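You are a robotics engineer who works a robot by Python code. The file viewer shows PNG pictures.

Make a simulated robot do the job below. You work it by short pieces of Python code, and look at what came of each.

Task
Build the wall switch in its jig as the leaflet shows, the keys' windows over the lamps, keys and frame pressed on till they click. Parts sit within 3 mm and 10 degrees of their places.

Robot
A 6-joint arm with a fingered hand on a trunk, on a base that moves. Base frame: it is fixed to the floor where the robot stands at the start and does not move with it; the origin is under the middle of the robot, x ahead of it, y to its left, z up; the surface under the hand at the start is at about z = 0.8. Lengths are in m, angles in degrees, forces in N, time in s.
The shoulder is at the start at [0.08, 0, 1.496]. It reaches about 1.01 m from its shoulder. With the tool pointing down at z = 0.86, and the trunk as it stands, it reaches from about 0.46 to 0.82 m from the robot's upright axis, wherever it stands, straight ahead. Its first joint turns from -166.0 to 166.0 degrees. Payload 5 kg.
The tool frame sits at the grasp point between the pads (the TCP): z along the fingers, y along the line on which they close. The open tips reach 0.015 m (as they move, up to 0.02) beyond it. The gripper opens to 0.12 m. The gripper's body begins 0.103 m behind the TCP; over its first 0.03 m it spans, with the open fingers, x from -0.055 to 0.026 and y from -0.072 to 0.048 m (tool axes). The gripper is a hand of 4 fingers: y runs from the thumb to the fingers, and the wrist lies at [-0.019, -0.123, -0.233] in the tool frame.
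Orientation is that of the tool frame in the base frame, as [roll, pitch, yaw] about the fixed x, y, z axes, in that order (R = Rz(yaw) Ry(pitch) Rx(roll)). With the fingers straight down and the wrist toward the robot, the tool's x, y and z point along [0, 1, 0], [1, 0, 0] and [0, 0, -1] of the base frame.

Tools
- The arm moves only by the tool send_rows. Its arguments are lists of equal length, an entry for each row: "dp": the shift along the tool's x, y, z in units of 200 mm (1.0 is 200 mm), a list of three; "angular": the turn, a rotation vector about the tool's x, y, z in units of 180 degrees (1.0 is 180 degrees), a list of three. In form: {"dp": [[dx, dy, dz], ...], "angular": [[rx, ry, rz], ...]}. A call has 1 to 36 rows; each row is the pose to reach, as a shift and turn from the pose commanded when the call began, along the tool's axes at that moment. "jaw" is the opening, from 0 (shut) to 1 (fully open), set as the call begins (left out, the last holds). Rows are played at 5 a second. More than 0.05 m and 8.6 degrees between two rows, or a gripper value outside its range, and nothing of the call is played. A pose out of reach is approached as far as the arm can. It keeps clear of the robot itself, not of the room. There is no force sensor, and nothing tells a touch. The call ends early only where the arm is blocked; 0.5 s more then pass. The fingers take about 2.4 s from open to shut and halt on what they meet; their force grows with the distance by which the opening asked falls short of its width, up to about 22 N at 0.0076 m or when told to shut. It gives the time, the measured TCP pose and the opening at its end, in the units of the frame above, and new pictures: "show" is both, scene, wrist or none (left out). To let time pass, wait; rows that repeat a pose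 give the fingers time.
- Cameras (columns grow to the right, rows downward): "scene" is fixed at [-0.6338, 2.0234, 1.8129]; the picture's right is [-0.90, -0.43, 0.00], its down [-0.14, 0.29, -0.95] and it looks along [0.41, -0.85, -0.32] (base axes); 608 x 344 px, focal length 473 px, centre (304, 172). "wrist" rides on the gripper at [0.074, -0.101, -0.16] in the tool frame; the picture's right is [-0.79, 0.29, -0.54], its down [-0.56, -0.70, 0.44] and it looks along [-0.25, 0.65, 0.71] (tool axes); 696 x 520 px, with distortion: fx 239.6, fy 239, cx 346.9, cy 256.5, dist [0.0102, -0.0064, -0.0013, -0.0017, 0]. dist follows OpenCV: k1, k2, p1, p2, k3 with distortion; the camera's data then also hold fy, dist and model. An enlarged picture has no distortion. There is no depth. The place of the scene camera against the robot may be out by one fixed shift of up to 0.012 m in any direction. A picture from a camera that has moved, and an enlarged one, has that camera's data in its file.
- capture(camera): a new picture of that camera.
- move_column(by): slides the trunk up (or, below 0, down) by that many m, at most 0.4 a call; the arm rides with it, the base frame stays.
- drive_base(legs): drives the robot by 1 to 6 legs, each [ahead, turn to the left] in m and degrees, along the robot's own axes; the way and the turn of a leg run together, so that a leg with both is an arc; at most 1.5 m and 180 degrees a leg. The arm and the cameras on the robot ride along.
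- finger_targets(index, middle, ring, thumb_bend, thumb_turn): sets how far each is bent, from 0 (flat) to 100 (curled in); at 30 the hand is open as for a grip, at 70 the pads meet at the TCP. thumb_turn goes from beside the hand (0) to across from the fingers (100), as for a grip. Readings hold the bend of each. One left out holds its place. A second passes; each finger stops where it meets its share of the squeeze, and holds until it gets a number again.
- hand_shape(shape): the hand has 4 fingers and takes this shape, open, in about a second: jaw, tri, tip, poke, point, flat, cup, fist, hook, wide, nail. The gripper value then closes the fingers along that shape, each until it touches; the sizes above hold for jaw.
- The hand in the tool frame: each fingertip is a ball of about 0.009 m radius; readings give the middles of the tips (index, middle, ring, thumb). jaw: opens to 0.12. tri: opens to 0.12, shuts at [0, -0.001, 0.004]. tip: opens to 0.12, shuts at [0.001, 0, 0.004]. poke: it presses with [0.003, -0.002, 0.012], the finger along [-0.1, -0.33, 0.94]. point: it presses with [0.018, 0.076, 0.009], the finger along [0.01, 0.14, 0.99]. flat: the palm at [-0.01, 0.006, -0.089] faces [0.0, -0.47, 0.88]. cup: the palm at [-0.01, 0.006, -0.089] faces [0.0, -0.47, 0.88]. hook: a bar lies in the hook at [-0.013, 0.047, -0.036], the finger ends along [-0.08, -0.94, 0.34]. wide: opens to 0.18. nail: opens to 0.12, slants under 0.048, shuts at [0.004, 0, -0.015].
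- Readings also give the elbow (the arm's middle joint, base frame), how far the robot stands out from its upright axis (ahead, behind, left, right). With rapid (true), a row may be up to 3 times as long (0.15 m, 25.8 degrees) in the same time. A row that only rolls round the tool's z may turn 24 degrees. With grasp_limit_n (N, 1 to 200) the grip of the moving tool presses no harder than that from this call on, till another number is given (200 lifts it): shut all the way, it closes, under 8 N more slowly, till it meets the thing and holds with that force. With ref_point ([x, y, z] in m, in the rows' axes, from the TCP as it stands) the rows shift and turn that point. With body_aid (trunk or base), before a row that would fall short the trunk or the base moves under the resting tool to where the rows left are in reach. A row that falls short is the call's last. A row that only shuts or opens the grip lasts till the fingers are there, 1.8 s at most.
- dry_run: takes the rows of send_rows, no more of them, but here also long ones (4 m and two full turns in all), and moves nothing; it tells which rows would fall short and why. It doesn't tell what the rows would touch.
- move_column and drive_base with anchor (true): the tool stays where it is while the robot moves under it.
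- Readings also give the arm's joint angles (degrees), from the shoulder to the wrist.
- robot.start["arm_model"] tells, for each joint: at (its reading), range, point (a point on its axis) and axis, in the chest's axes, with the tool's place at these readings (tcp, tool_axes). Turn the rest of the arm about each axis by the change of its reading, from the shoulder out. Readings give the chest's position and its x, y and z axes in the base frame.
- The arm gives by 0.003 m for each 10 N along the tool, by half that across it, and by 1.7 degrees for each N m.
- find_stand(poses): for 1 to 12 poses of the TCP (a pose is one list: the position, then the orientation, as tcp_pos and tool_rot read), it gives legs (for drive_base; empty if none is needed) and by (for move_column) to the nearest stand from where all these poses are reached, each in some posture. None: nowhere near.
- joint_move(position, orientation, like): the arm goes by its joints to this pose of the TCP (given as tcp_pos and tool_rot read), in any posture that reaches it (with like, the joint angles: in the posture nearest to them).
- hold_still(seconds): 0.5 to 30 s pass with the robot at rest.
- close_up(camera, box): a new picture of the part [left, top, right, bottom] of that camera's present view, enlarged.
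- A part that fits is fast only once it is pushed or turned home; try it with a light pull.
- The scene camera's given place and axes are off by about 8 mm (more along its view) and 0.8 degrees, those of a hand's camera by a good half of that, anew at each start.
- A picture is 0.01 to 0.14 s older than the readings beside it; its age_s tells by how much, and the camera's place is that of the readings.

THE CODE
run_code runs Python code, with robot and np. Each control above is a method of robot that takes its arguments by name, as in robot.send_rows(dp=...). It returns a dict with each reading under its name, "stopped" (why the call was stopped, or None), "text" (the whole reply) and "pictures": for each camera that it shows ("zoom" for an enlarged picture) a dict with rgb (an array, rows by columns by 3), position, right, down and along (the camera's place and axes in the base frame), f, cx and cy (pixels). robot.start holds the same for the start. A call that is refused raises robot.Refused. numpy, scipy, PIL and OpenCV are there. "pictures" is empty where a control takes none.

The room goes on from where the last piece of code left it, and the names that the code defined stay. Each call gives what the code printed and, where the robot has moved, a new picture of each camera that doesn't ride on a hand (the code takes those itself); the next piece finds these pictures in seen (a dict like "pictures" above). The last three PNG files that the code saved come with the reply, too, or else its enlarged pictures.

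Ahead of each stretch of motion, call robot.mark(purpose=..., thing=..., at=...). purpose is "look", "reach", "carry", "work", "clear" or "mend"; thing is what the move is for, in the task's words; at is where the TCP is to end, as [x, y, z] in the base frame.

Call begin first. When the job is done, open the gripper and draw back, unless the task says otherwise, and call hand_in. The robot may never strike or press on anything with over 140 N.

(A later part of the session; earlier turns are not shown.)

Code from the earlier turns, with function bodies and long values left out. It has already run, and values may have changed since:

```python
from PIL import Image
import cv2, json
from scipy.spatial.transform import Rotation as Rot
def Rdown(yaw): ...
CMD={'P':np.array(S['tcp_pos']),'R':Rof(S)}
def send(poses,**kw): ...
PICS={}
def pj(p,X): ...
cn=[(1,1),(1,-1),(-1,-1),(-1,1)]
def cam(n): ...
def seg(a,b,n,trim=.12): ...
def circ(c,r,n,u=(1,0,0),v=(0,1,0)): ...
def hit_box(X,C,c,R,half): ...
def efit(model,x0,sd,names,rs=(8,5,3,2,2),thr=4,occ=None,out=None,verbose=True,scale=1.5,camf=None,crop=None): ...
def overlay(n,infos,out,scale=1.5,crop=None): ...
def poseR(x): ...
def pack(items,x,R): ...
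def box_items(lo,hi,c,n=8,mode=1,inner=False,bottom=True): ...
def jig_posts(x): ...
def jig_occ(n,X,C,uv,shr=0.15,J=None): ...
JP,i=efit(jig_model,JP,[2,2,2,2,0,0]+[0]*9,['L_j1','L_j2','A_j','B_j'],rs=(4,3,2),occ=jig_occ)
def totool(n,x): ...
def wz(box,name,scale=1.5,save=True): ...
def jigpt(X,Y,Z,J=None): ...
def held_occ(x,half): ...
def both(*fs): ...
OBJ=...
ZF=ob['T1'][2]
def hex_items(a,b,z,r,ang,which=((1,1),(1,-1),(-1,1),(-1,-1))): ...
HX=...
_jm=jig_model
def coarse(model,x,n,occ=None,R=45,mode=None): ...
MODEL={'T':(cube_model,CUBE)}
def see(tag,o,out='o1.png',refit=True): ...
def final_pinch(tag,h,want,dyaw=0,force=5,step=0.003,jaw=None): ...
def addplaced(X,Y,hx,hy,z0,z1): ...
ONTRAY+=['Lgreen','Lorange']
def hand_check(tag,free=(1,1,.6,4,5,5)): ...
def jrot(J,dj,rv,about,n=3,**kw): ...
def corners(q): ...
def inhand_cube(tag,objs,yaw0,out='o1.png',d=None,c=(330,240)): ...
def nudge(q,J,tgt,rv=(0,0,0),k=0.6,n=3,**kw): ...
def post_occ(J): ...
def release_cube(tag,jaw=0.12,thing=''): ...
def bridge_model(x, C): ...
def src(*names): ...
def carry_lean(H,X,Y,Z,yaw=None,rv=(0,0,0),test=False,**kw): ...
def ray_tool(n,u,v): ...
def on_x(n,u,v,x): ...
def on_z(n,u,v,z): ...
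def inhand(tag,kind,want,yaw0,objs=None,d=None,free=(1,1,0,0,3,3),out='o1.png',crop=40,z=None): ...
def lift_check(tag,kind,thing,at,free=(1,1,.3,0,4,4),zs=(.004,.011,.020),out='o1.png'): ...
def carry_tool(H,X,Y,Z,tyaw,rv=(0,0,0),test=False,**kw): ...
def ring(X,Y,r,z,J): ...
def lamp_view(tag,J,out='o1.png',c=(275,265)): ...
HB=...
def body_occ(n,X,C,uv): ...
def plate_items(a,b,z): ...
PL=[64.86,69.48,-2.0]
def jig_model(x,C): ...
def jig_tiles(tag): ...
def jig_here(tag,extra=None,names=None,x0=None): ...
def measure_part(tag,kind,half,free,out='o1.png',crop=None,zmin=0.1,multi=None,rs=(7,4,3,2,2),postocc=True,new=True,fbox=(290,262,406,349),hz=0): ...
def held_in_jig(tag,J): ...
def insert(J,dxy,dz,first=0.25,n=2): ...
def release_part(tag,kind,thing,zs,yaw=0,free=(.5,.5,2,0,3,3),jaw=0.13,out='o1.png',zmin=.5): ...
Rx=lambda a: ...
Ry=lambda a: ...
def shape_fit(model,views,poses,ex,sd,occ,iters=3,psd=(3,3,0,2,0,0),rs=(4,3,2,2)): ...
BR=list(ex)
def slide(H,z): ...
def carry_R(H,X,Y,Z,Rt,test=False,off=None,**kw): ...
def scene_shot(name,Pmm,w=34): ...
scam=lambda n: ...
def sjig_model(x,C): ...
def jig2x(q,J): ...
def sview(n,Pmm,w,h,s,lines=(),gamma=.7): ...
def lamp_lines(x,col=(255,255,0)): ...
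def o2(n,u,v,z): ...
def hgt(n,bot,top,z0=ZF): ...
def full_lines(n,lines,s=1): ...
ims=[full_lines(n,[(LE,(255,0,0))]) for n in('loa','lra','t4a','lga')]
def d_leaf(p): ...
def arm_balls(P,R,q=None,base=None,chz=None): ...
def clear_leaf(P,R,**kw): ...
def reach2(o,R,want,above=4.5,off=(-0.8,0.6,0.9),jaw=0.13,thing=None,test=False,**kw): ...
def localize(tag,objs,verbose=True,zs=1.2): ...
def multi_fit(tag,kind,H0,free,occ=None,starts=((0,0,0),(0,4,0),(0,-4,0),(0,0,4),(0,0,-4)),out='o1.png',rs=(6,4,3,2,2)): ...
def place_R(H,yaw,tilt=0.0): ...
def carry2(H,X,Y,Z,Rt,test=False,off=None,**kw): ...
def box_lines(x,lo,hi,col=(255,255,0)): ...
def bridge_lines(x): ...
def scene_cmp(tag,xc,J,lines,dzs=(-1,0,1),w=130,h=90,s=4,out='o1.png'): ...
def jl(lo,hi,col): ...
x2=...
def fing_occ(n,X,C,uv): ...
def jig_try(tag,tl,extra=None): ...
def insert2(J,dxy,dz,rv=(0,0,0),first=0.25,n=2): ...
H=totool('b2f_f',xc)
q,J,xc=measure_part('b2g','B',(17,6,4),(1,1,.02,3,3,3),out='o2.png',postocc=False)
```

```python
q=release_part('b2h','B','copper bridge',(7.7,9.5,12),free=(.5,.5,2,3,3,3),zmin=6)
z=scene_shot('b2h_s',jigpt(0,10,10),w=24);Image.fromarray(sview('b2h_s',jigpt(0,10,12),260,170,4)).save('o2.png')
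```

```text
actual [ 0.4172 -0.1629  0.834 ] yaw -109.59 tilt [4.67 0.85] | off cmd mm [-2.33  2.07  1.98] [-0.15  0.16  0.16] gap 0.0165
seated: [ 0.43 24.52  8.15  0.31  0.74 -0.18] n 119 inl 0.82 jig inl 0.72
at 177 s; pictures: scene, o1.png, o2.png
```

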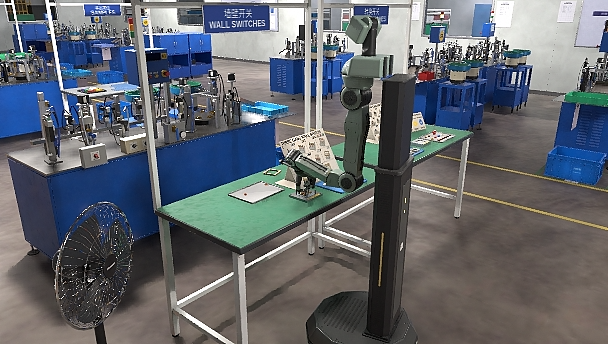

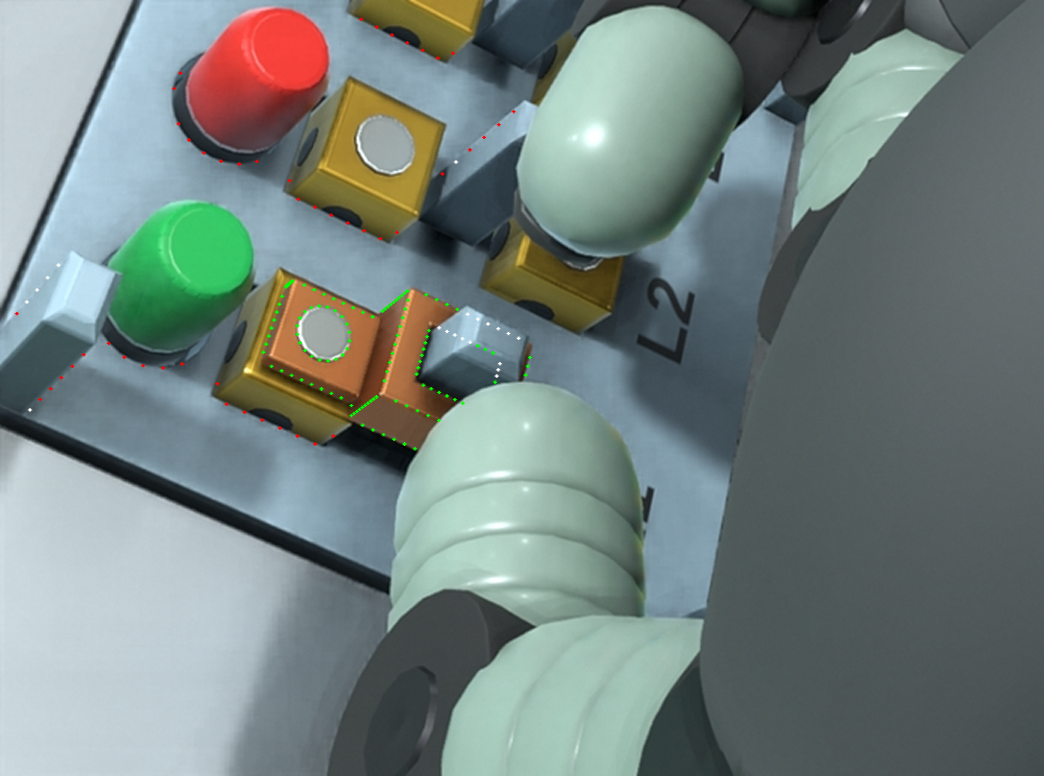

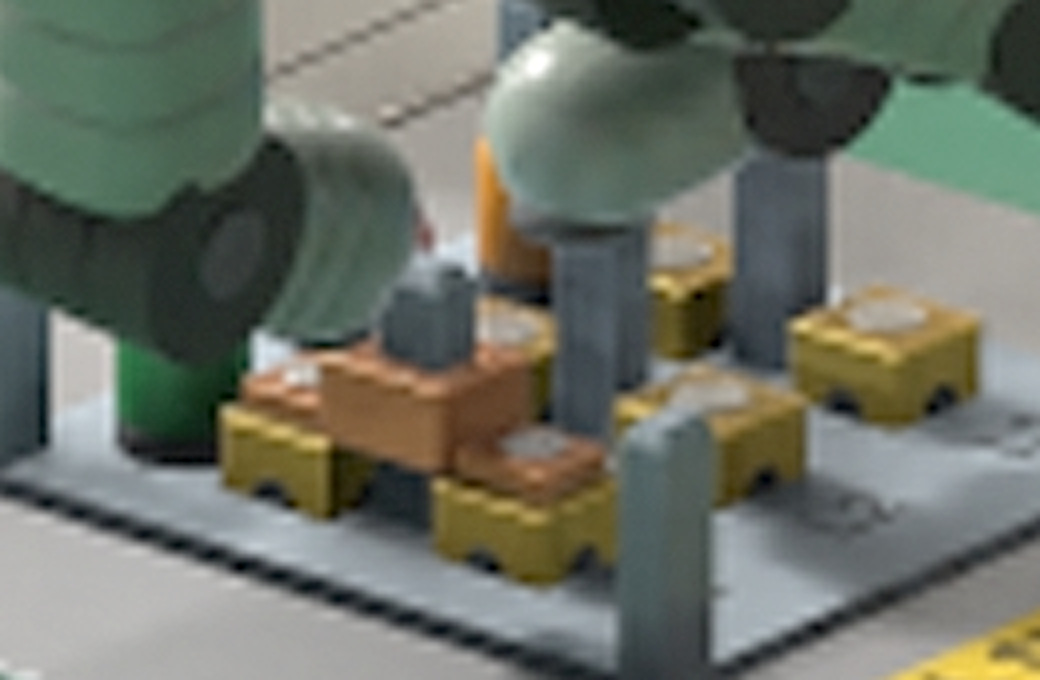

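```python
addplaced(0,23.92,6.9,5.8,7,15.3);addplaced(0,23.92,16.8,4.1,7,9.8)
WB=np.array([3.8,-2.7,-1.9])
r=reach2('B1',Rdown(-44.5-2),WB,zt=(.853,.84),up=.014,jaw=0.145,thing='copper bridge',off=(-0.9,1.0,1.2))
h=see('b1a','B1')
```

```text
leaflet clearance 60.0 rows 15
actual [ 0.7231 -0.0511  0.8078] yaw -46.58 tilt [-0.25 -0.27] | off cmd mm [-1.11  1.27 -0.32] [-0.27  0.25 -0.08] gap 0.0189
no landmarks
B1 n 129 inl 0.66 moved [-0.38  0.42  0.   -0.35]
part in tool [ 3.78 -2.93  1.06] yaw diff 1.7 fing [0.004, 0.0175, -0.0141] [0.0028, -0.0186, -0.017]
at 181 s; pictures: scene, o1.png
```

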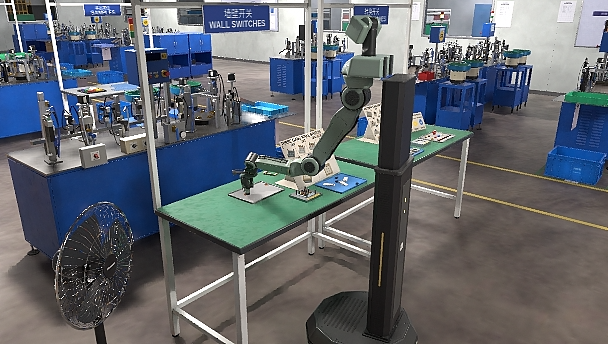

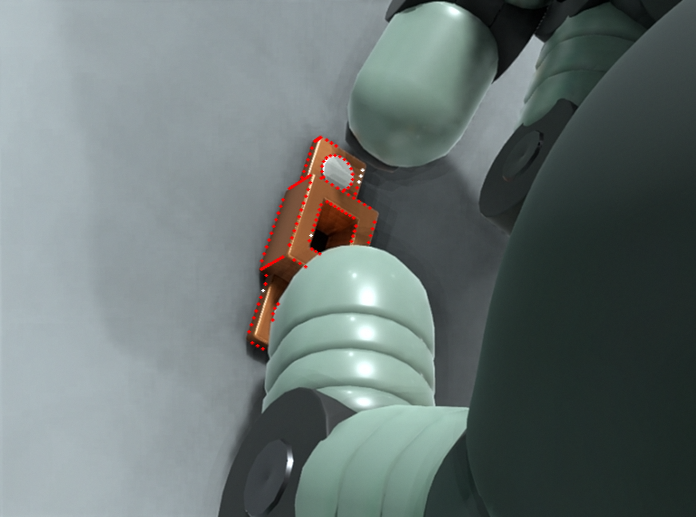

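```python
x,i=efit(bridge_model,np.r_[OBJ['B1'],0,0,BR],[3,3,3,3,0,0]+[0]*len(BR),['b1a_f'],occ=both(fing_occ,body_occ),rs=(4,3,2,2),out='o2.png',scale=4,crop=30);print(totool('b1a_f',x)[0])
z=scene_shot('b1a_s',OBJ['B1'][:3]+[0,0,10],w=22);Image.fromarray(sview('b1a_s',OBJ['B1'][:3]+[0,0,10],240,160,5)).save('o1.png')
```

```text
fit [723.52 -44.76 808.92 -44.97   0.     0.     6.84   5.75   7.55  16.78   4.07   2.12   3.95   3.11  12.42   2.74   0.5 ] n 133/135 inl 0.74 med 0.65 sd [0.08 0.36 0.48 0.14 0.   0.   0.   0.   0.   0.   0.   0.   0.   0.   0.   0.   0.  ]
[ 4.6261 -4.35   -1.1335]
at 181 s; pictures: o2.png, o1.png
```

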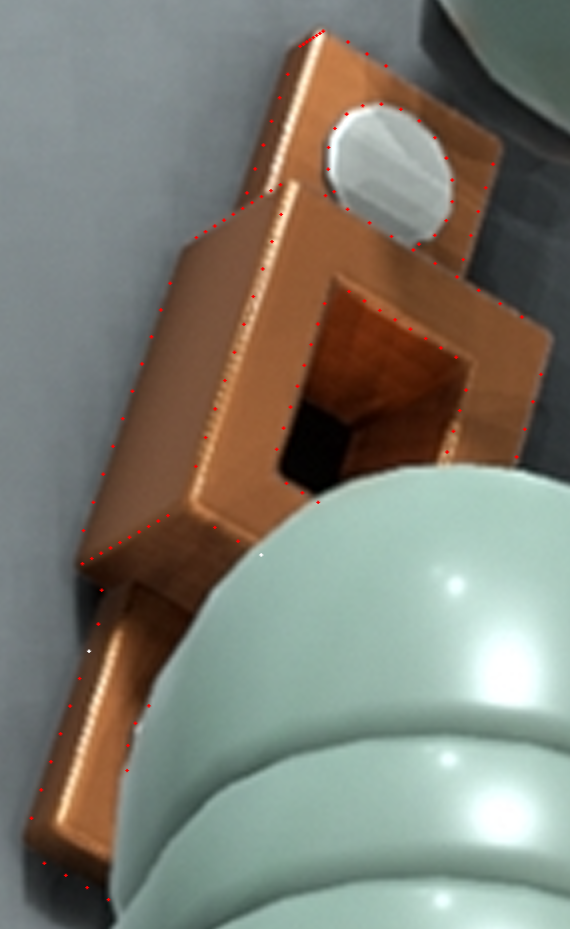

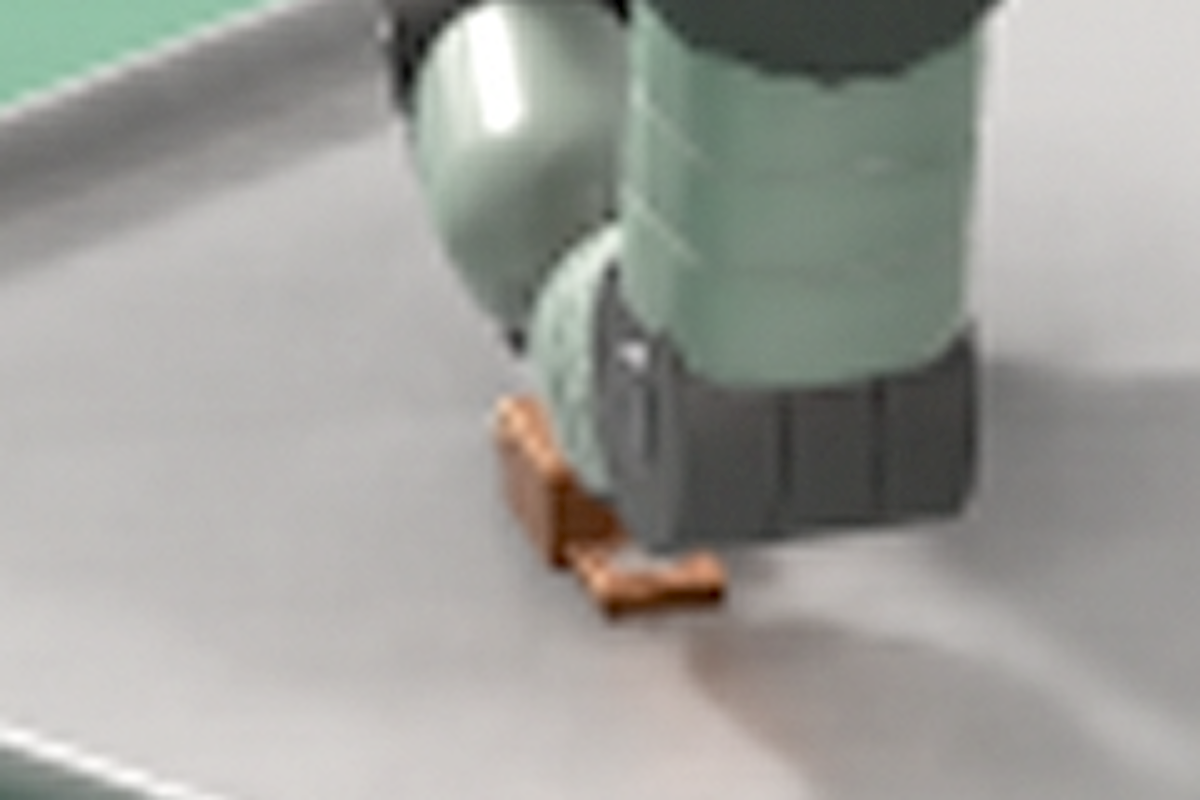

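```python
h2=slide((h,None),1.4)[0]
final_pinch('b1a',h2,WB,force=4)
ONTRAY.remove('B1')
H=inhand('b1b','B',WB,OBJ['B1'][3],free=(1,1,0,4,2,2),d=np.array([0,0,0.]),out='o2.png');H=slide(H,-1.9)
TGT=np.array([0,0.]);H=lift_check('b1c','B','copper bridge',(jigpt(*TGT,12)/1000),free=(1,1,.05,4,4,4))
```

```text
part in tool [ 3.63 -2.72  1.4 ] want [ 3.8 -2.7 -1.9]
down: tcp-cmd [-1.2  1.7 -0.4] [0.004, 0.0175, -0.0141] [0.0028, -0.0186, -0.017]
pinched 0.0054 [0.0054, 0.0109, -0.0145] [0.0035, -0.016, -0.0156]
actual [ 0.724  -0.0505  0.8048] yaw -46.54 tilt [-0.29 -0.27] | off cmd mm [-0.09  1.97 -0.02] [-0.27  0.29 -0.04] gap 0.0054
fit [724.1  -44.11 806.74 -43.92  -0.46  -1.94   6.84   5.75   7.55  16.78   4.07   2.12   3.95   3.11  12.42   2.74   0.5 ] n 85/85 inl 0.75 med 0.64 sd [0.04 0.06 0.   0.22 0.4  0.59 0.   0.   0.   0.   0.   0.   0.   0.   0.   0.   0.  ]
H [ 4.44 -4.59 -1.95] yaw in hand 2.6 up in tool [-0. -2.]
actual [ 0.7232 -0.0516  0.8257] yaw -46.73 tilt [-0.21 -0.21] | off cmd mm [-0.87  0.91  0.85] [-0.21  0.21 -0.23] gap 0.0048
fit [722.92 -45.09 827.57 -43.18  -2.47  -0.5    6.84   5.75   7.55  16.78   4.07   2.12   3.95   3.11  12.42   2.74   0.5 ] n 89/90 inl 0.74 med 0.51 sd [0.04 0.07 0.05 0.19 0.38 0.51 0.   0.   0.   0.   0.   0.   0.   0.   0.   0.   0.  ]
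[ 4.2  -4.94 -1.9 ] up in tool [ 2.1 -0.6] [0.0054, 0.0109, -0.0145] [0.0035, -0.016, -0.0156] 0.0048
at 184 s; pictures: scene, o2.png, o1.png
```

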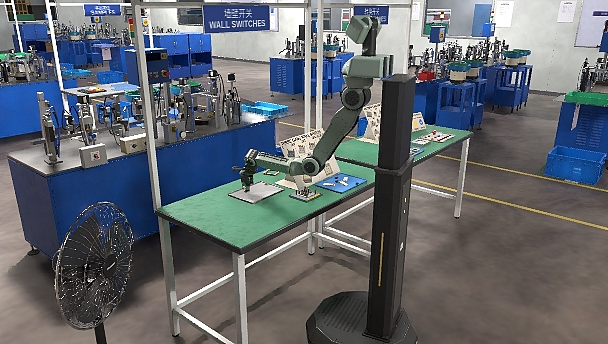

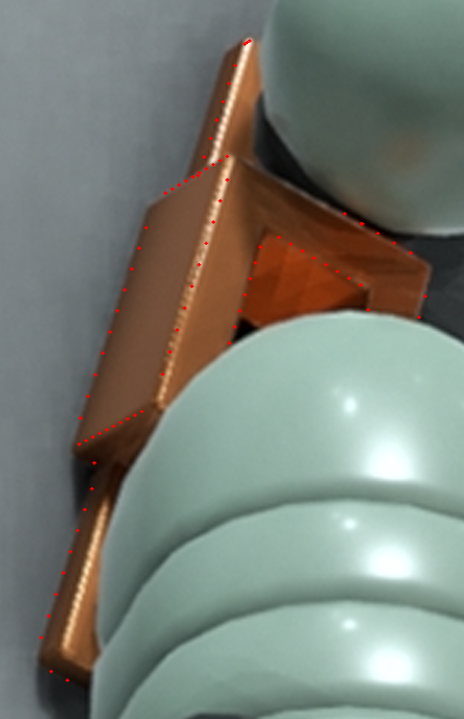

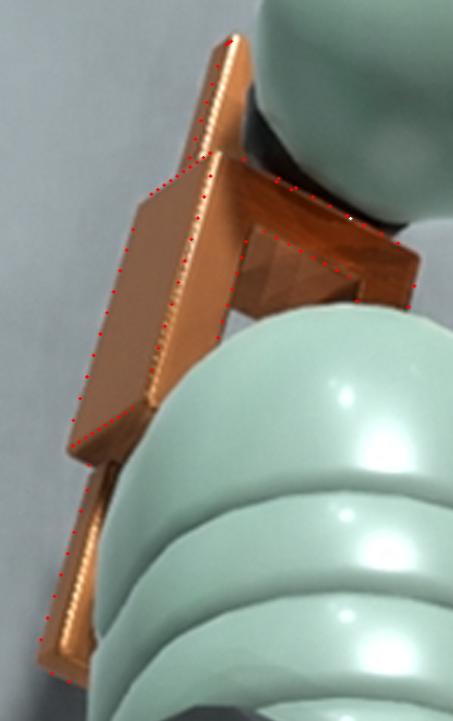

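```python
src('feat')
def bridge_model2(x,C):
    R=poseR(x);c=R.T@(C-x[:3]);bx,by,h,tx,ty,t,hx,hy,dx,dr,du,t0=x[6:18];it=[]
    it+=box_items([-bx,-by,0],[bx,by,h],c,n=12,mode=1,inner=False)
    for s_ in(-1,1):
        lo,hi=sorted([s_*bx,s_*tx]);tb=box_items([lo,-ty,t0],[hi,ty,t],c,n=10,mode=1)
        it+=[(i[0],1,i[2] and np.abs(i[0][0][:,0]).max()>bx+.1) for i in tb]
        it.append((circ([s_*dx,0,t+du],dr,20),1,True))
    q=[[sx*hx,sy*hy,h] for sx,sy in cn];it+=[(seg(q[k],q[(k+1)%4],8),0,True) for k in range(4)]
    X=np.vstack([i[0][0] for i in it]);Xw,Tn,md,vis=pack(it,x,R)
    hid=hit_box(X,c,np.array([0,0,h/2]),np.eye(3),np.array([bx,by,h/2])-.05)|hit_box(X,c,np.array([0,0,(t+t0)/2]),np.eye(3),np.array([tx,ty,(t-t0)/2])-.05)
    hid|=(abs(X[:,1])<ty)&(X[:,2]<t)&(abs(abs(X[:,0])-bx)<.01)
    Xb=X+(X-c)/np.linalg.norm(X-c,axis=1)[:,None]*25       # block edges seen against a tab: use brightness
    back=hit_box(Xb,c,np.array([0,0,(t+t0)/2]),np.eye(3),np.array([tx,ty,(t-t0)/2])-.1)&(abs(X[:,0])<=bx+.01);md=np.where(back,0,md)
    return Xw,Tn,md,vis&~hid
views=['lrb_B1','lga_B1','t4a_B1','t5a_B2','lga_B2','b1a_f','b2a_f','loa_B1','loa_B2']
ex=np.r_[BR,0.];poses=[]
for n in views:
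    o=n[-2:] if n[-1]!='f' else n[:2].upper();x=np.r_[OBJ[o],0,0,ex];x[2]=ZF-.7;poses.append(coarse(bridge_model2,x,n,both(fing_occ,body_occ))[:6])
ex,poses,i=shape_fit(bridge_model2,views,poses,ex,[.3,.3,1,.5,.3,1,.3,.3,.3,.2,.2,.5],both(fing_occ,body_occ),iters=2,rs=(6,4,3,2))
ims=[]
for n in ['b1a_f','lga_B1','b2a_f','t5a_B2']:
    overlay(n,[i],'a1.png',2.5,crop=30);im=Image.open('a1.png');s=700/max(im.size);im=im.resize((int(im.width*s),int(im.height*s)),Image.LANCZOS);cv_=Image.new('RGB',(700,700));cv_.paste(im);ims.append(np.array(cv_))
Image.fromarray(np.vstack([np.hstack(ims[:2]),np.hstack(ims[2:])])).save('o1.png')
```

```text
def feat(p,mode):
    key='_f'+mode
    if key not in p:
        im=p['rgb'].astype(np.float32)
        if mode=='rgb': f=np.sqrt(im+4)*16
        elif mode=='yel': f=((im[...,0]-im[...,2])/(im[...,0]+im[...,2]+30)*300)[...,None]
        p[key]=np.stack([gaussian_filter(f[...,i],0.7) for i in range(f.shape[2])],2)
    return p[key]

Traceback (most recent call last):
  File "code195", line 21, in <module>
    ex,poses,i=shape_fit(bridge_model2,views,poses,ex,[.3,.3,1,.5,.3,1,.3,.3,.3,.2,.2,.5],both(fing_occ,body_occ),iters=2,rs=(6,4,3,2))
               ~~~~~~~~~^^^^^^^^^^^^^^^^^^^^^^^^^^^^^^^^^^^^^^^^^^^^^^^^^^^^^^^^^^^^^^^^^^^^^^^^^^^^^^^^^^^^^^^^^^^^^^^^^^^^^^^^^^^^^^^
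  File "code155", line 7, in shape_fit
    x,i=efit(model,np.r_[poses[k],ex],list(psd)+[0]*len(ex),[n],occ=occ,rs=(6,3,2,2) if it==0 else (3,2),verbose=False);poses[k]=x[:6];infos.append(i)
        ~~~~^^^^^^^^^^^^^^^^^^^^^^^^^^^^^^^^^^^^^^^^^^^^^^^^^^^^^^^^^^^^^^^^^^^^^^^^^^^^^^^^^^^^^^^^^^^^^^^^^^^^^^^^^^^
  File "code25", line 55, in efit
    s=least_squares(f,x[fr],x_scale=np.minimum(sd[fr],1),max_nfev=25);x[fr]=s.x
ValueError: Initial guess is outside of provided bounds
at 184 s; pictures: none, as the robot has not moved
```

```python
keep=[k for k,p in enumerate(poses) if np.isfinite(p).all()];views=[views[k] for k in keep];poses=[poses[k] for k in keep];print(views)
ex=np.r_[BR,0.]
ex,poses,i=shape_fit(bridge_model2,views,poses,ex,[.3,.3,1,.5,.3,1,.3,.3,.3,.2,.2,.5],both(fing_occ,body_occ),iters=2,rs=(6,4,3,2))
ims=[]
for n in ['b1a_f','lga_B1','b2a_f','t5a_B2']:
    overlay(n,[i],'a1.png',2.5,crop=30);im=Image.open('a1.png');s=700/max(im.size);im=im.resize((int(im.width*s),int(im.height*s)),Image.LANCZOS);cv_=Image.new('RGB',(700,700));cv_.paste(im);ims.append(np.array(cv_))
Image.fromarray(np.vstack([np.hstack(ims[:2]),np.hstack(ims[2:])])).save('o1.png')
```

```text
['lrb_B1', 'lga_B1', 't4a_B1', 't5a_B2', 'b1a_f', 'b2a_f', 'loa_B1', 'loa_B2']
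[ 6.75  5.84  7.58 16.76  4.34  2.08  3.91  3.05 12.47  2.77  0.55  0.  ] inl 0.89 1237 [0.01 0.01 0.05 0.01 0.01 0.05 0.01 0.02 0.01 0.01 0.03 0.05]
[ 6.75  5.84  7.57 16.76  4.34  2.08  3.91  3.05 12.47  2.77  0.55  0.01] inl 0.89 1237 [0.01 0.01 0.05 0.01 0.01 0.05 0.01 0.02 0.01 0.01 0.03 0.05]
at 184 s; pictures: a1.png, o1.png
```

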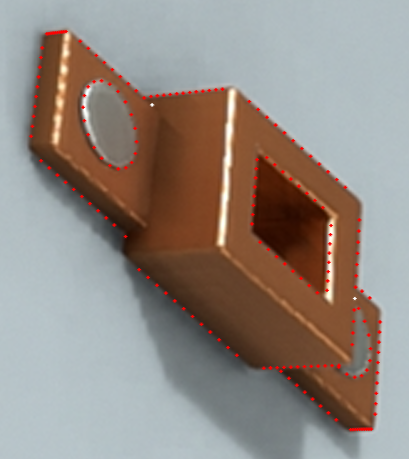

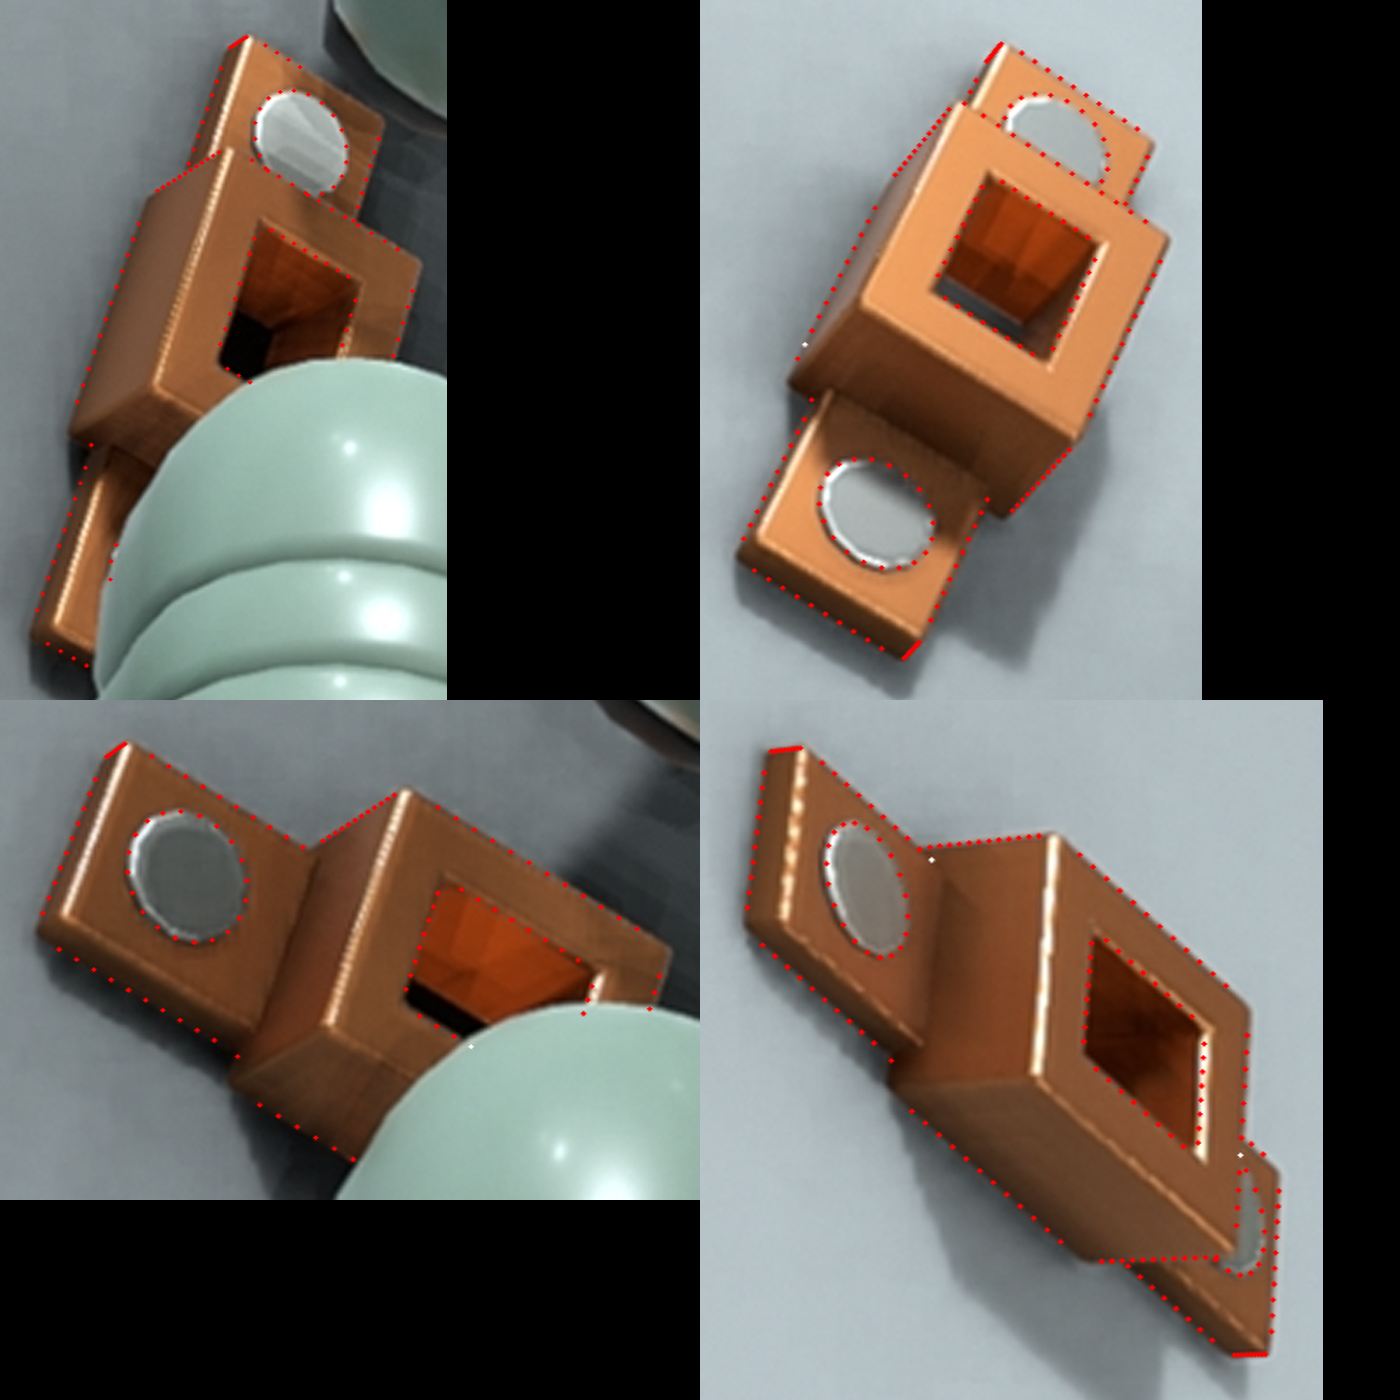

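```python
BR=list(ex);bridge_model=bridge_model2;MODEL['B']=(bridge_model2,BR)
H=multi_fit('b1c','B',H,(1,1,1.0,4,4,4),starts=((0,0,0),(0,3,0),(0,0,3)))
carry2(H,*TGT,27,place_R(H,JP[3],.5),zt=(.84,.853),test=True)
```

```text
(0, 0, 0) [ 4.15 -5.05 -2.18] [-43.   -4.    1.1] 86 0.81 0.23
(0, 3, 0) [ 4.21 -5.15 -2.31] [-43.   -3.8   1.2] 86 0.81 0.24
(0, 0, 3) [ 4.22 -5.17 -2.34] [-43.   -4.    1.3] 86 0.8 0.24
leaflet clearance 44.0 rows 13
[[  0.705  -0.061   0.837 -44.18   -1.122  20.957  78.1   -26.474 -72.908  47.29    0.    175.   ]
 [  0.67   -0.078   0.843 -40.605   1.601  15.001  87.896 -22.964 -73.66   39.859   0.    143.   ]
 [  0.632  -0.095   0.847 -37.24    4.895   9.389  96.112 -19.146 -73.636  32.705   0.    113.   ]
 [  0.594  -0.112   0.849 -33.875   8.942   4.067 103.207 -14.72  -73.132  25.164   0.     84.   ]
 [  0.555  -0.13    0.851 -30.51   13.901  -0.923 109.22   -9.539 -72.345  16.915   0.     62.   ]
 [  0.515  -0.148   0.852 -27.145  19.927  -5.465 114.141  -3.488 -71.603   7.645   0.     44.   ]
 [  0.476  -0.166   0.853 -23.781  27.118  -9.376 117.943   3.426 -71.4    -2.83    0.     44.   ]
 [  0.438  -0.184   0.852 -20.273  35.493 -12.438 120.481  11.082 -72.238 -14.611   0.     59.   ]
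 [  0.421  -0.192   0.849 -18.514  39.67  -13.523 120.863  14.778 -72.793 -20.521   0.     62.   ]
 [  0.421  -0.192   0.846 -18.514  39.67  -13.62  120.33   14.829 -72.184 -20.69    0.     61.   ]
 [  0.421  -0.192   0.843 -18.514  39.67  -13.692 119.913  14.87  -71.712 -20.821   0.     59.   ]
 [  0.421  -0.192   0.842 -18.514  39.67  -13.721 119.733  14.888 -71.51  -20.878   0.     59.   ]
 [  0.421  -0.192   0.841 -18.514  39.67  -13.731 119.674  14.894 -71.443 -20.897   0.     59.   ]]
every row is in reach
fingertips at the last pose, as now bent (base frame): [[0.432, -0.19, 0.856], [0.413, -0.202, 0.907], [0.402, -0.221, 0.914], [0.406, -0.183, 0.858]]
at 184 s; pictures: scene, o1.png
```

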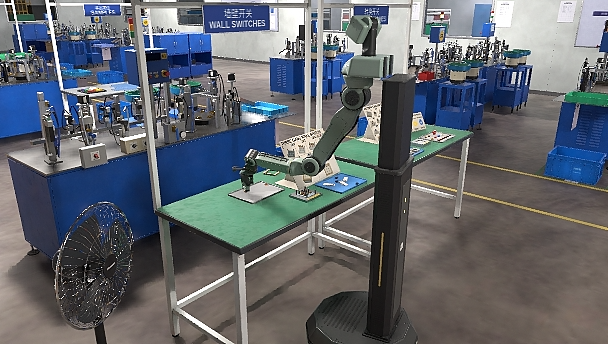

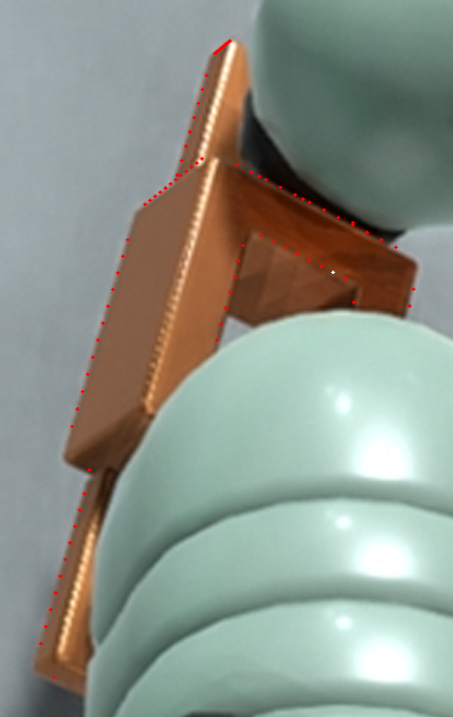

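```python
H=slide(H,-1.3);OFF_J=np.array([-1.6,0.4,1.8])
r=carry2(H,*TGT,26.8,place_R(H,JP[3],.7),zt=(.84,.853),tail=(.45,.8,.95,1,1))
q,J,xc=measure_part('b1d','B',(17,6,4),(1,1,.05,3,3,3),out='o2.png')
scene_cmp('b1d',xc,J,bridge_lines,dzs=(-1,0,1),s=5)
```

```text
leaflet clearance 43.0 rows 14
actual [ 0.4196 -0.1893  0.8427] yaw -18.62 tilt [1.26 2.09] | off cmd mm [-0.82  2.34  1.59] [-0.18  0.16 -0.1 ] gap 0.0048
part inl 0.81 n 86, jig inl 0.86 n 150 in hand [ 3.75 -4.71 -1.3 ] [0.0054, 0.0109, -0.0145] [0.0035, -0.016, -0.0156] 
PART IN JIG [ 0.78  2.27 27.03  0.08 -3.81  0.58] up(deg) [0.6 3.8] sd [0.05 0.04 0.05 0.16 0.38 0.5 ] jig sd [0.08 0.03 0.19] tool seen - cmd [-0.1   2.35  2.04]
-1 [ 0.19  2.7  28.04  0.08 -3.81  0.58]
0 [ 0.78  2.27 27.03  0.08 -3.81  0.58]
1 [ 1.36  1.84 26.02  0.08 -3.81  0.58]
at 187 s; pictures: scene, o2.png, o1.png
```

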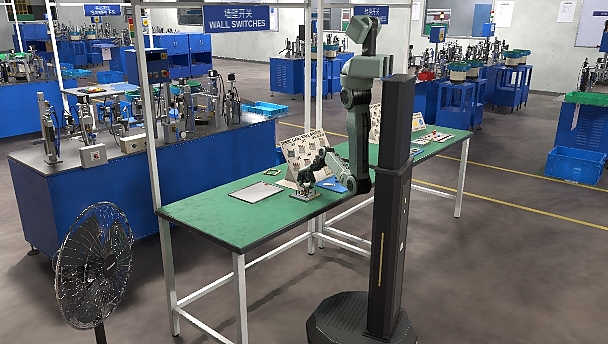

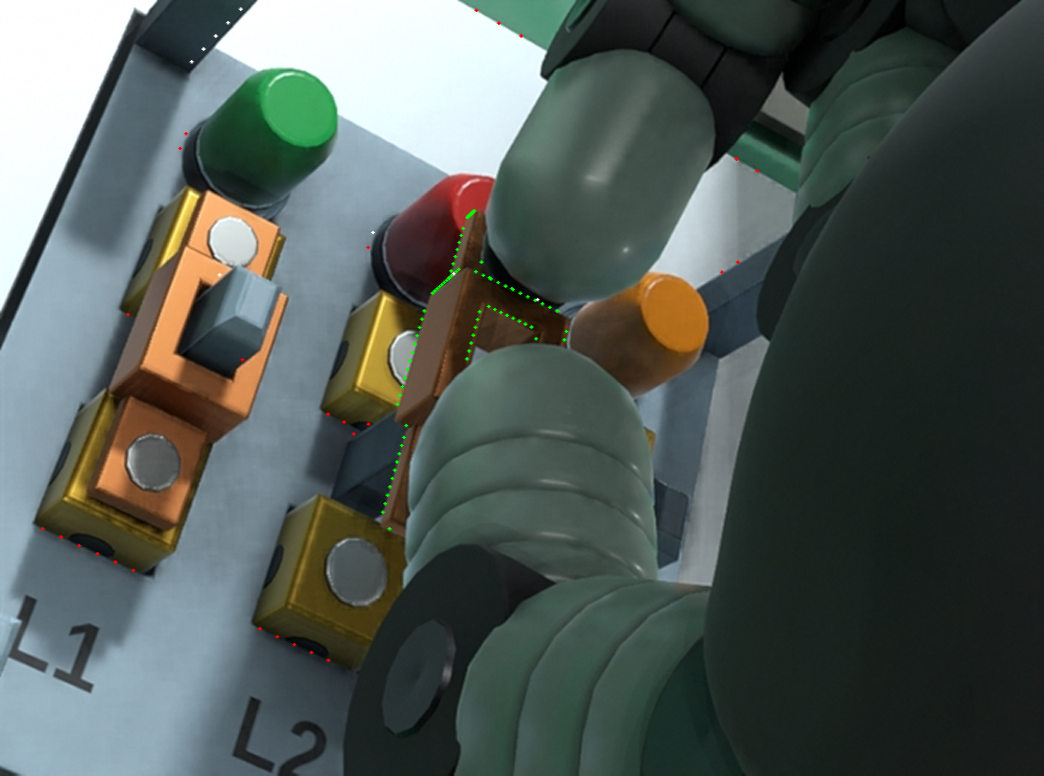

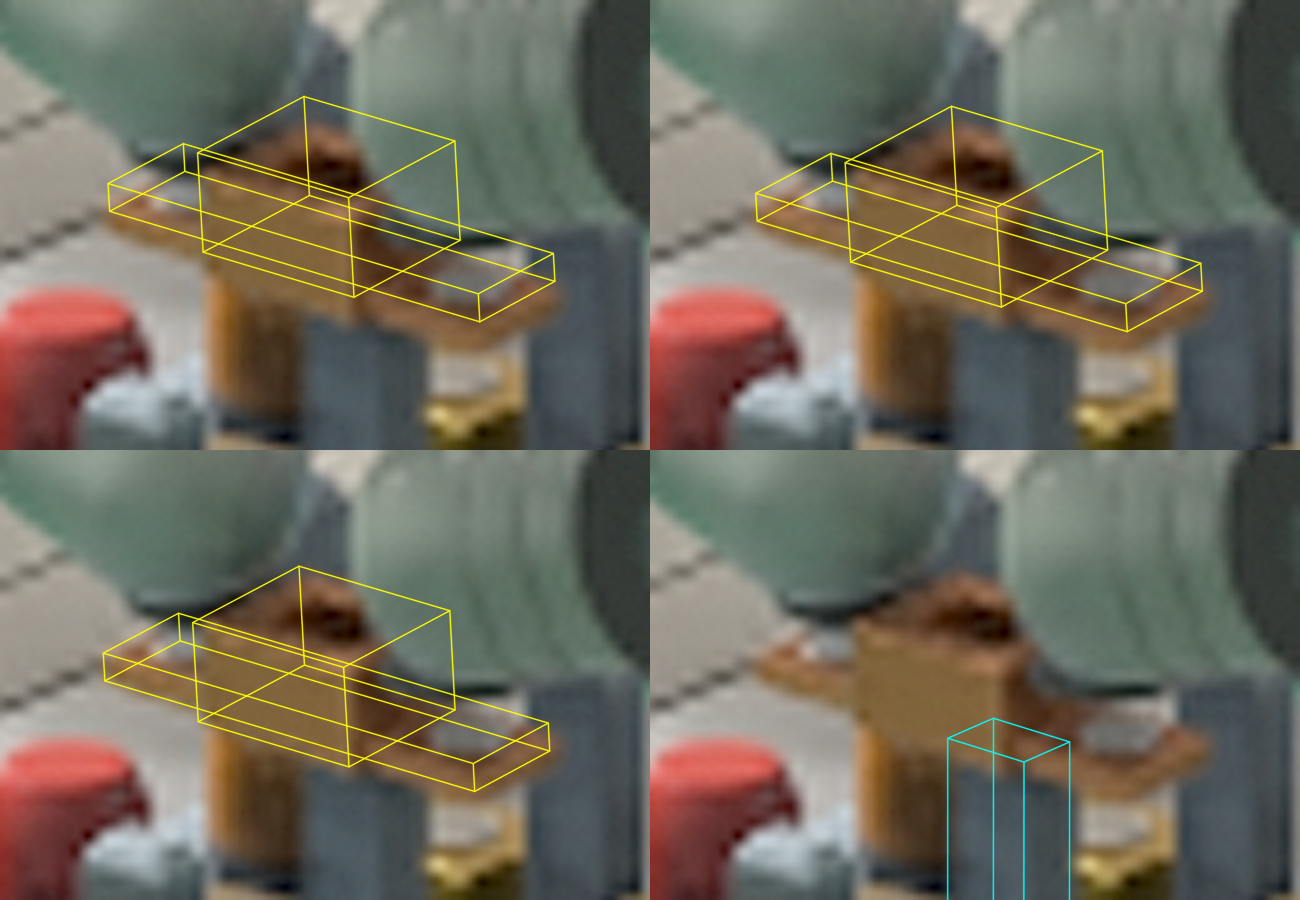

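```python
def jig_tiles(tag):
    c=cam(tag);mid=pj(c,jigpt(0,0,0)/1000)[0];k=0
    for sx,sy in((1,1),(1,-1),(-1,1),(-1,-1)):
        u=pj(c,jigpt(sx*56.7,sy*61.8,0)/1000)[0]
        if not(5<u[0]<691 and 5<u[1]<515) or cv2.pointPolygonTest(HB.astype(np.float32),(float(u[0]),float(u[1])),True)>3: continue
        m=u+np.clip(mid-u,[-36,-25],[36,25]);l=float(np.clip(m[0]-58,0,580));t=float(np.clip(m[1]-43,0,433))
        wz([l,t,l+116,t+87],tag+('_j','_j2','_j3','_j4')[k],save=False);k+=1
def jig_model(x,C):
    a=_jm(x,C);b=pack(hex_items(*HX)+plate_items(*PL),x,poseR(x))
    return tuple(np.concatenate([u,v]) for u,v in zip(a,b))
def jig_here(tag,extra=None,names=None,x0=None):
    oc=both(jig_occ,fing_occ,body_occ,*([extra] if extra else []));names=names or [tag+s for s in('_j','_j2','_j3','_j4','_f') if tag+s in PICS]
    return efit(jig_model,JP if x0 is None else x0,[2,2,1.5,.5,.2,.2]+[0]*9,names,rs=(18,12,7,4,2,2),occ=oc,verbose=False)
def jig_show(tag,ij,out='o2.png'):
    ims=[]
    for n in ij['pts']: overlay(n,[ij],'a1.png',1);ims.append(np.array(Image.open('a1.png'))[:517])
    ims.append(PICS[tag]['rgb'][:517]);ims+=[ims[-1]*0]*(len(ims)%2)
    Image.fromarray(np.vstack([np.hstack(ims[k:k+2]) for k in range(0,len(ims),2)])).save(out)
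q,J,xc=measure_part('b1e','B',(17,6,4),(1,1,.05,3,3,3),out=None)
jig_show('b1e',IJ)
```

```text
actual [ 0.4196 -0.1893  0.8427] yaw -18.62 tilt [1.26 2.09] | off cmd mm [-0.82  2.34  1.59] [-0.18  0.16 -0.1 ] gap 0.0048
part inl 0.78 n 86, jig inl 0.77 n 220 in hand [ 3.75 -4.71 -1.31] [0.0054, 0.0109, -0.0145] [0.0035, -0.016, -0.0156] 
PART IN JIG [ 0.83  2.23 26.68  0.09 -3.75  0.39] up(deg) [0.4 3.7] sd [0.05 0.04 0.05 0.16 0.38 0.5 ] jig sd [0.02 0.02 0.05] tool seen - cmd [-0.05  2.3   1.7 ]
at 187 s; pictures: a1.png, o2.png
```

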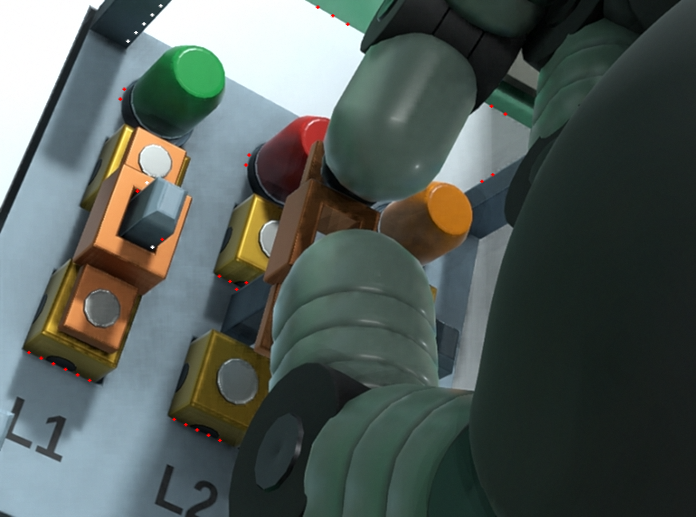

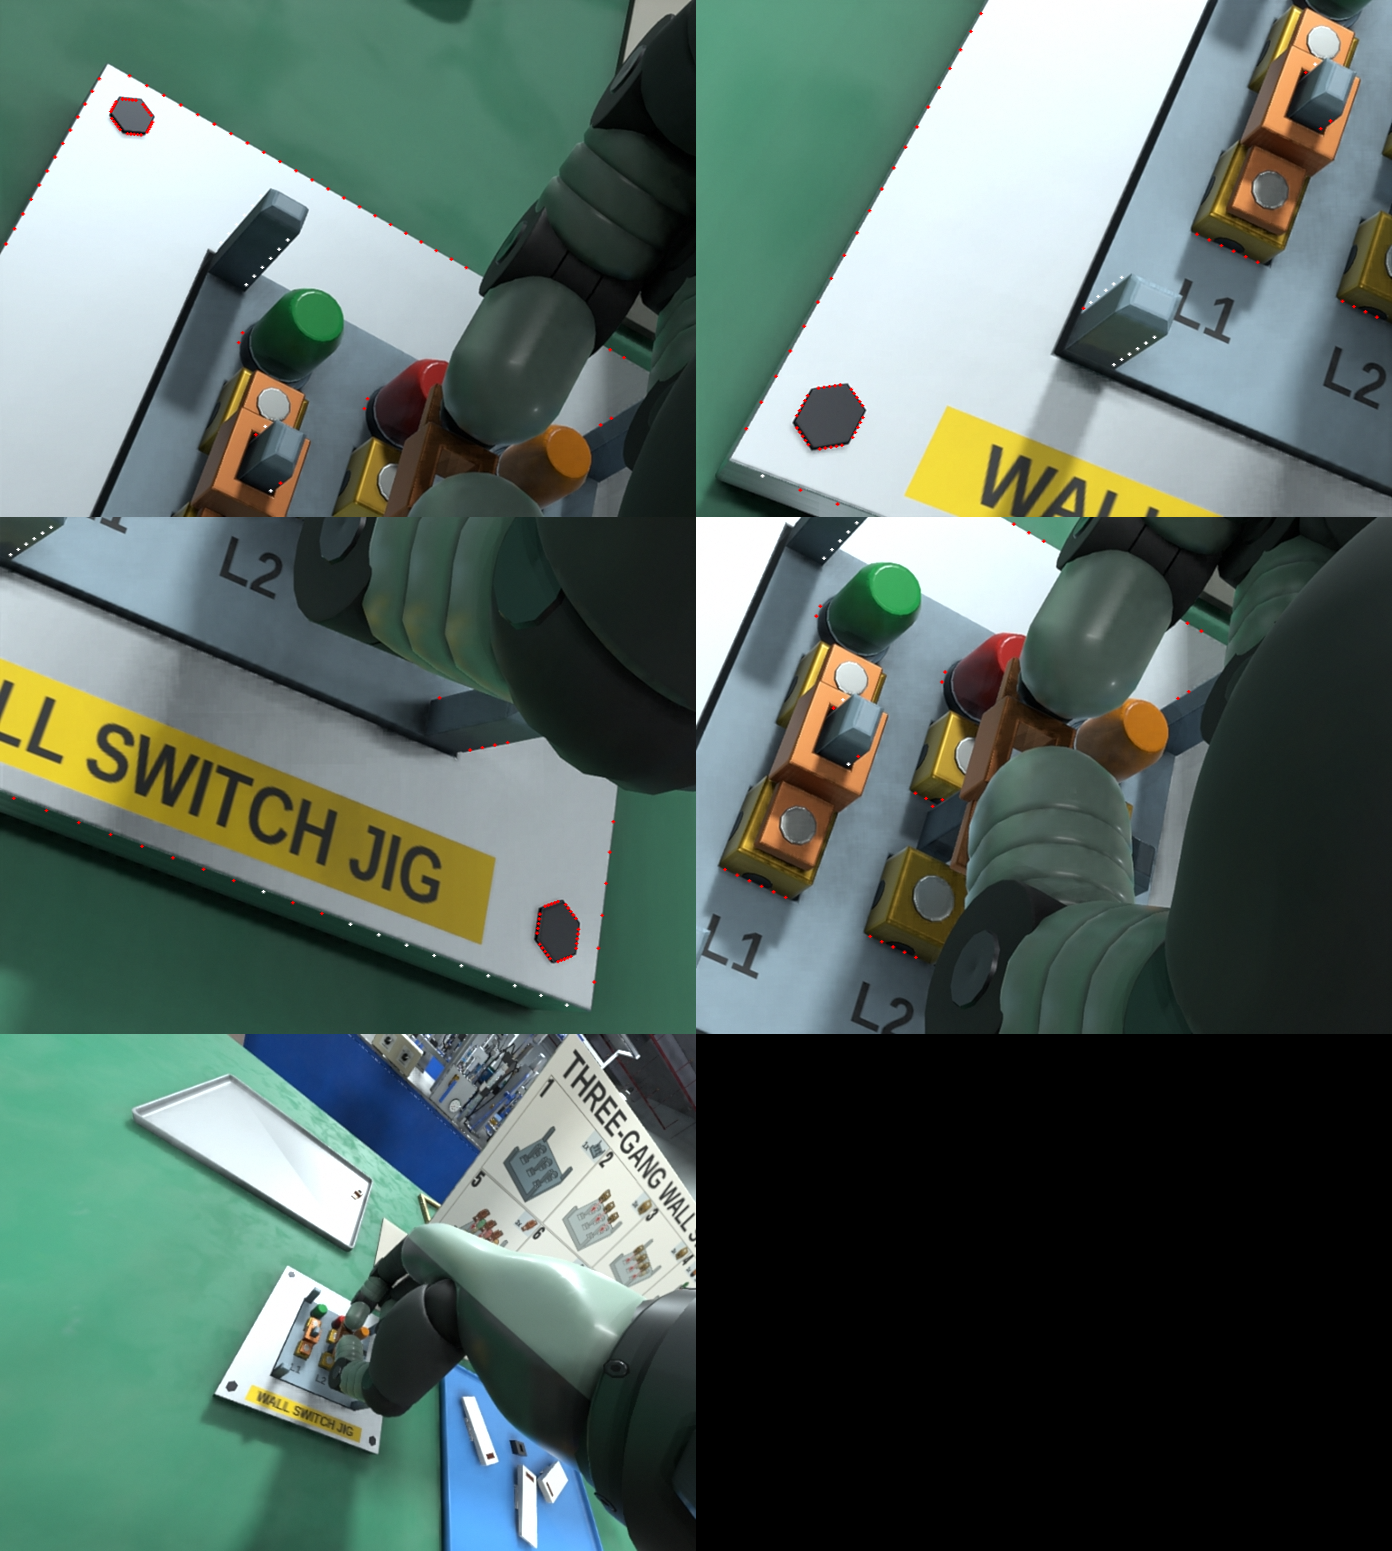

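```python
def plate_model(x,C): return pack(hex_items(*HX)+plate_items(*PL)[:3],x,poseR(x))
def base_model(x,C):
    R=poseR(x);c=R.T@(C-x[:3]);it=[]
    for lo,hi in jig_posts(x): it+=[i for n_,i in enumerate(box_items(lo,hi,c,n=14,mode=0)) if n_>=8]
    return pack(it,x,R)
def two_fit(tag,extra=None,show=None):
    oc=both(jig_occ,fing_occ,body_occ,*([extra] if extra else []));names=[tag+s for s in('_j','_j2','_j3','_j4','_f') if tag+s in PICS]
    Jp,ip=efit(plate_model,JP,[2,2,1.5,.5,.15,.15]+[0]*9,names,rs=(18,12,7,4,2,2),occ=oc,verbose=False)
    Jb,ib=efit(base_model,Jp,[1,1,0,.7,0,0]+[0]*9,names,rs=(9,6,4,2,2),occ=oc,verbose=False)
    print(tag,'base in plate',(poseR(Jp).T@(Jb[:3]-Jp[:3])).round(2),round(Jb[3]-Jp[3],2),'plate',ip['n'],round(ip['inl'],2),'base',ib['n'],round(ib['inl'],2),ib['sd'][:4].round(2))
    if show: jig_show(tag,ib,show)
    return Jp,Jb
for tag in('t5d','t4g','lgg','lrc','lrh','loe','loh','b2d','b2e','b2f','b2g','b2h'): two_fit(tag)
Jp,Jb=two_fit('b1e',held_occ(xc,(17,6,4)),'o2.png')
```

```text
t5d base in plate [-0.15  0.05 -0.  ] -0.14 plate 117 0.79 base 165 0.93 [0.04 0.05 0.   0.02]
t4g base in plate [0.08 0.24 0.  ] -0.31 plate 104 0.77 base 137 0.77 [0.04 0.05 0.   0.03]
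lgg base in plate [1.22 1.43 0.  ] 1.28 plate 175 0.85 base 92 0.88 [0.12 0.09 0.   0.15]
lrc base in plate [0.16 0.34 0.  ] -0.61 plate 187 0.87 base 144 0.87 [0.09 0.06 0.   0.03]
lrh base in plate [0.12 0.38 0.  ] -0.35 plate 185 0.89 base 126 0.86 [0.1  0.07 0.   0.04]
loe base in plate [-0.29 -0.14 -0.  ] 0.08 plate 217 0.83 base 103 0.88 [0.04 0.02 0.   0.03]
loh base in plate [-0.07  0.04  0.  ] -0.22 plate 204 0.88 base 99 0.89 [0.04 0.02 0.   0.02]
b2d base in plate [0.22 0.26 0.  ] -0.07 plate 179 0.8 base 147 0.9 [0.07 0.1  0.   0.02]
b2e base in plate [0.14 0.22 0.  ] -0.01 plate 164 0.78 base 155 0.9 [0.06 0.09 0.   0.02]
b2f base in plate [0.16 0.39 0.  ] -0.12 plate 163 0.78 base 141 0.87 [0.07 0.1  0.   0.03]
b2g base in plate [0.05 0.27 0.  ] -0.0 plate 159 0.82 base 119 0.88 [0.07 0.1  0.   0.03]
b2h base in plate [ 0.09 -0.41 -0.  ] -0.08 plate 158 0.8 base 141 0.91 [0.06 0.08 0.   0.02]
b1e base in plate [ 0.08 -0.56  0.  ] 0.19 plate 158 0.87 base 127 0.63 [0.04 0.04 0.   0.02]
at 187 s; pictures: a1.png, o2.png
```

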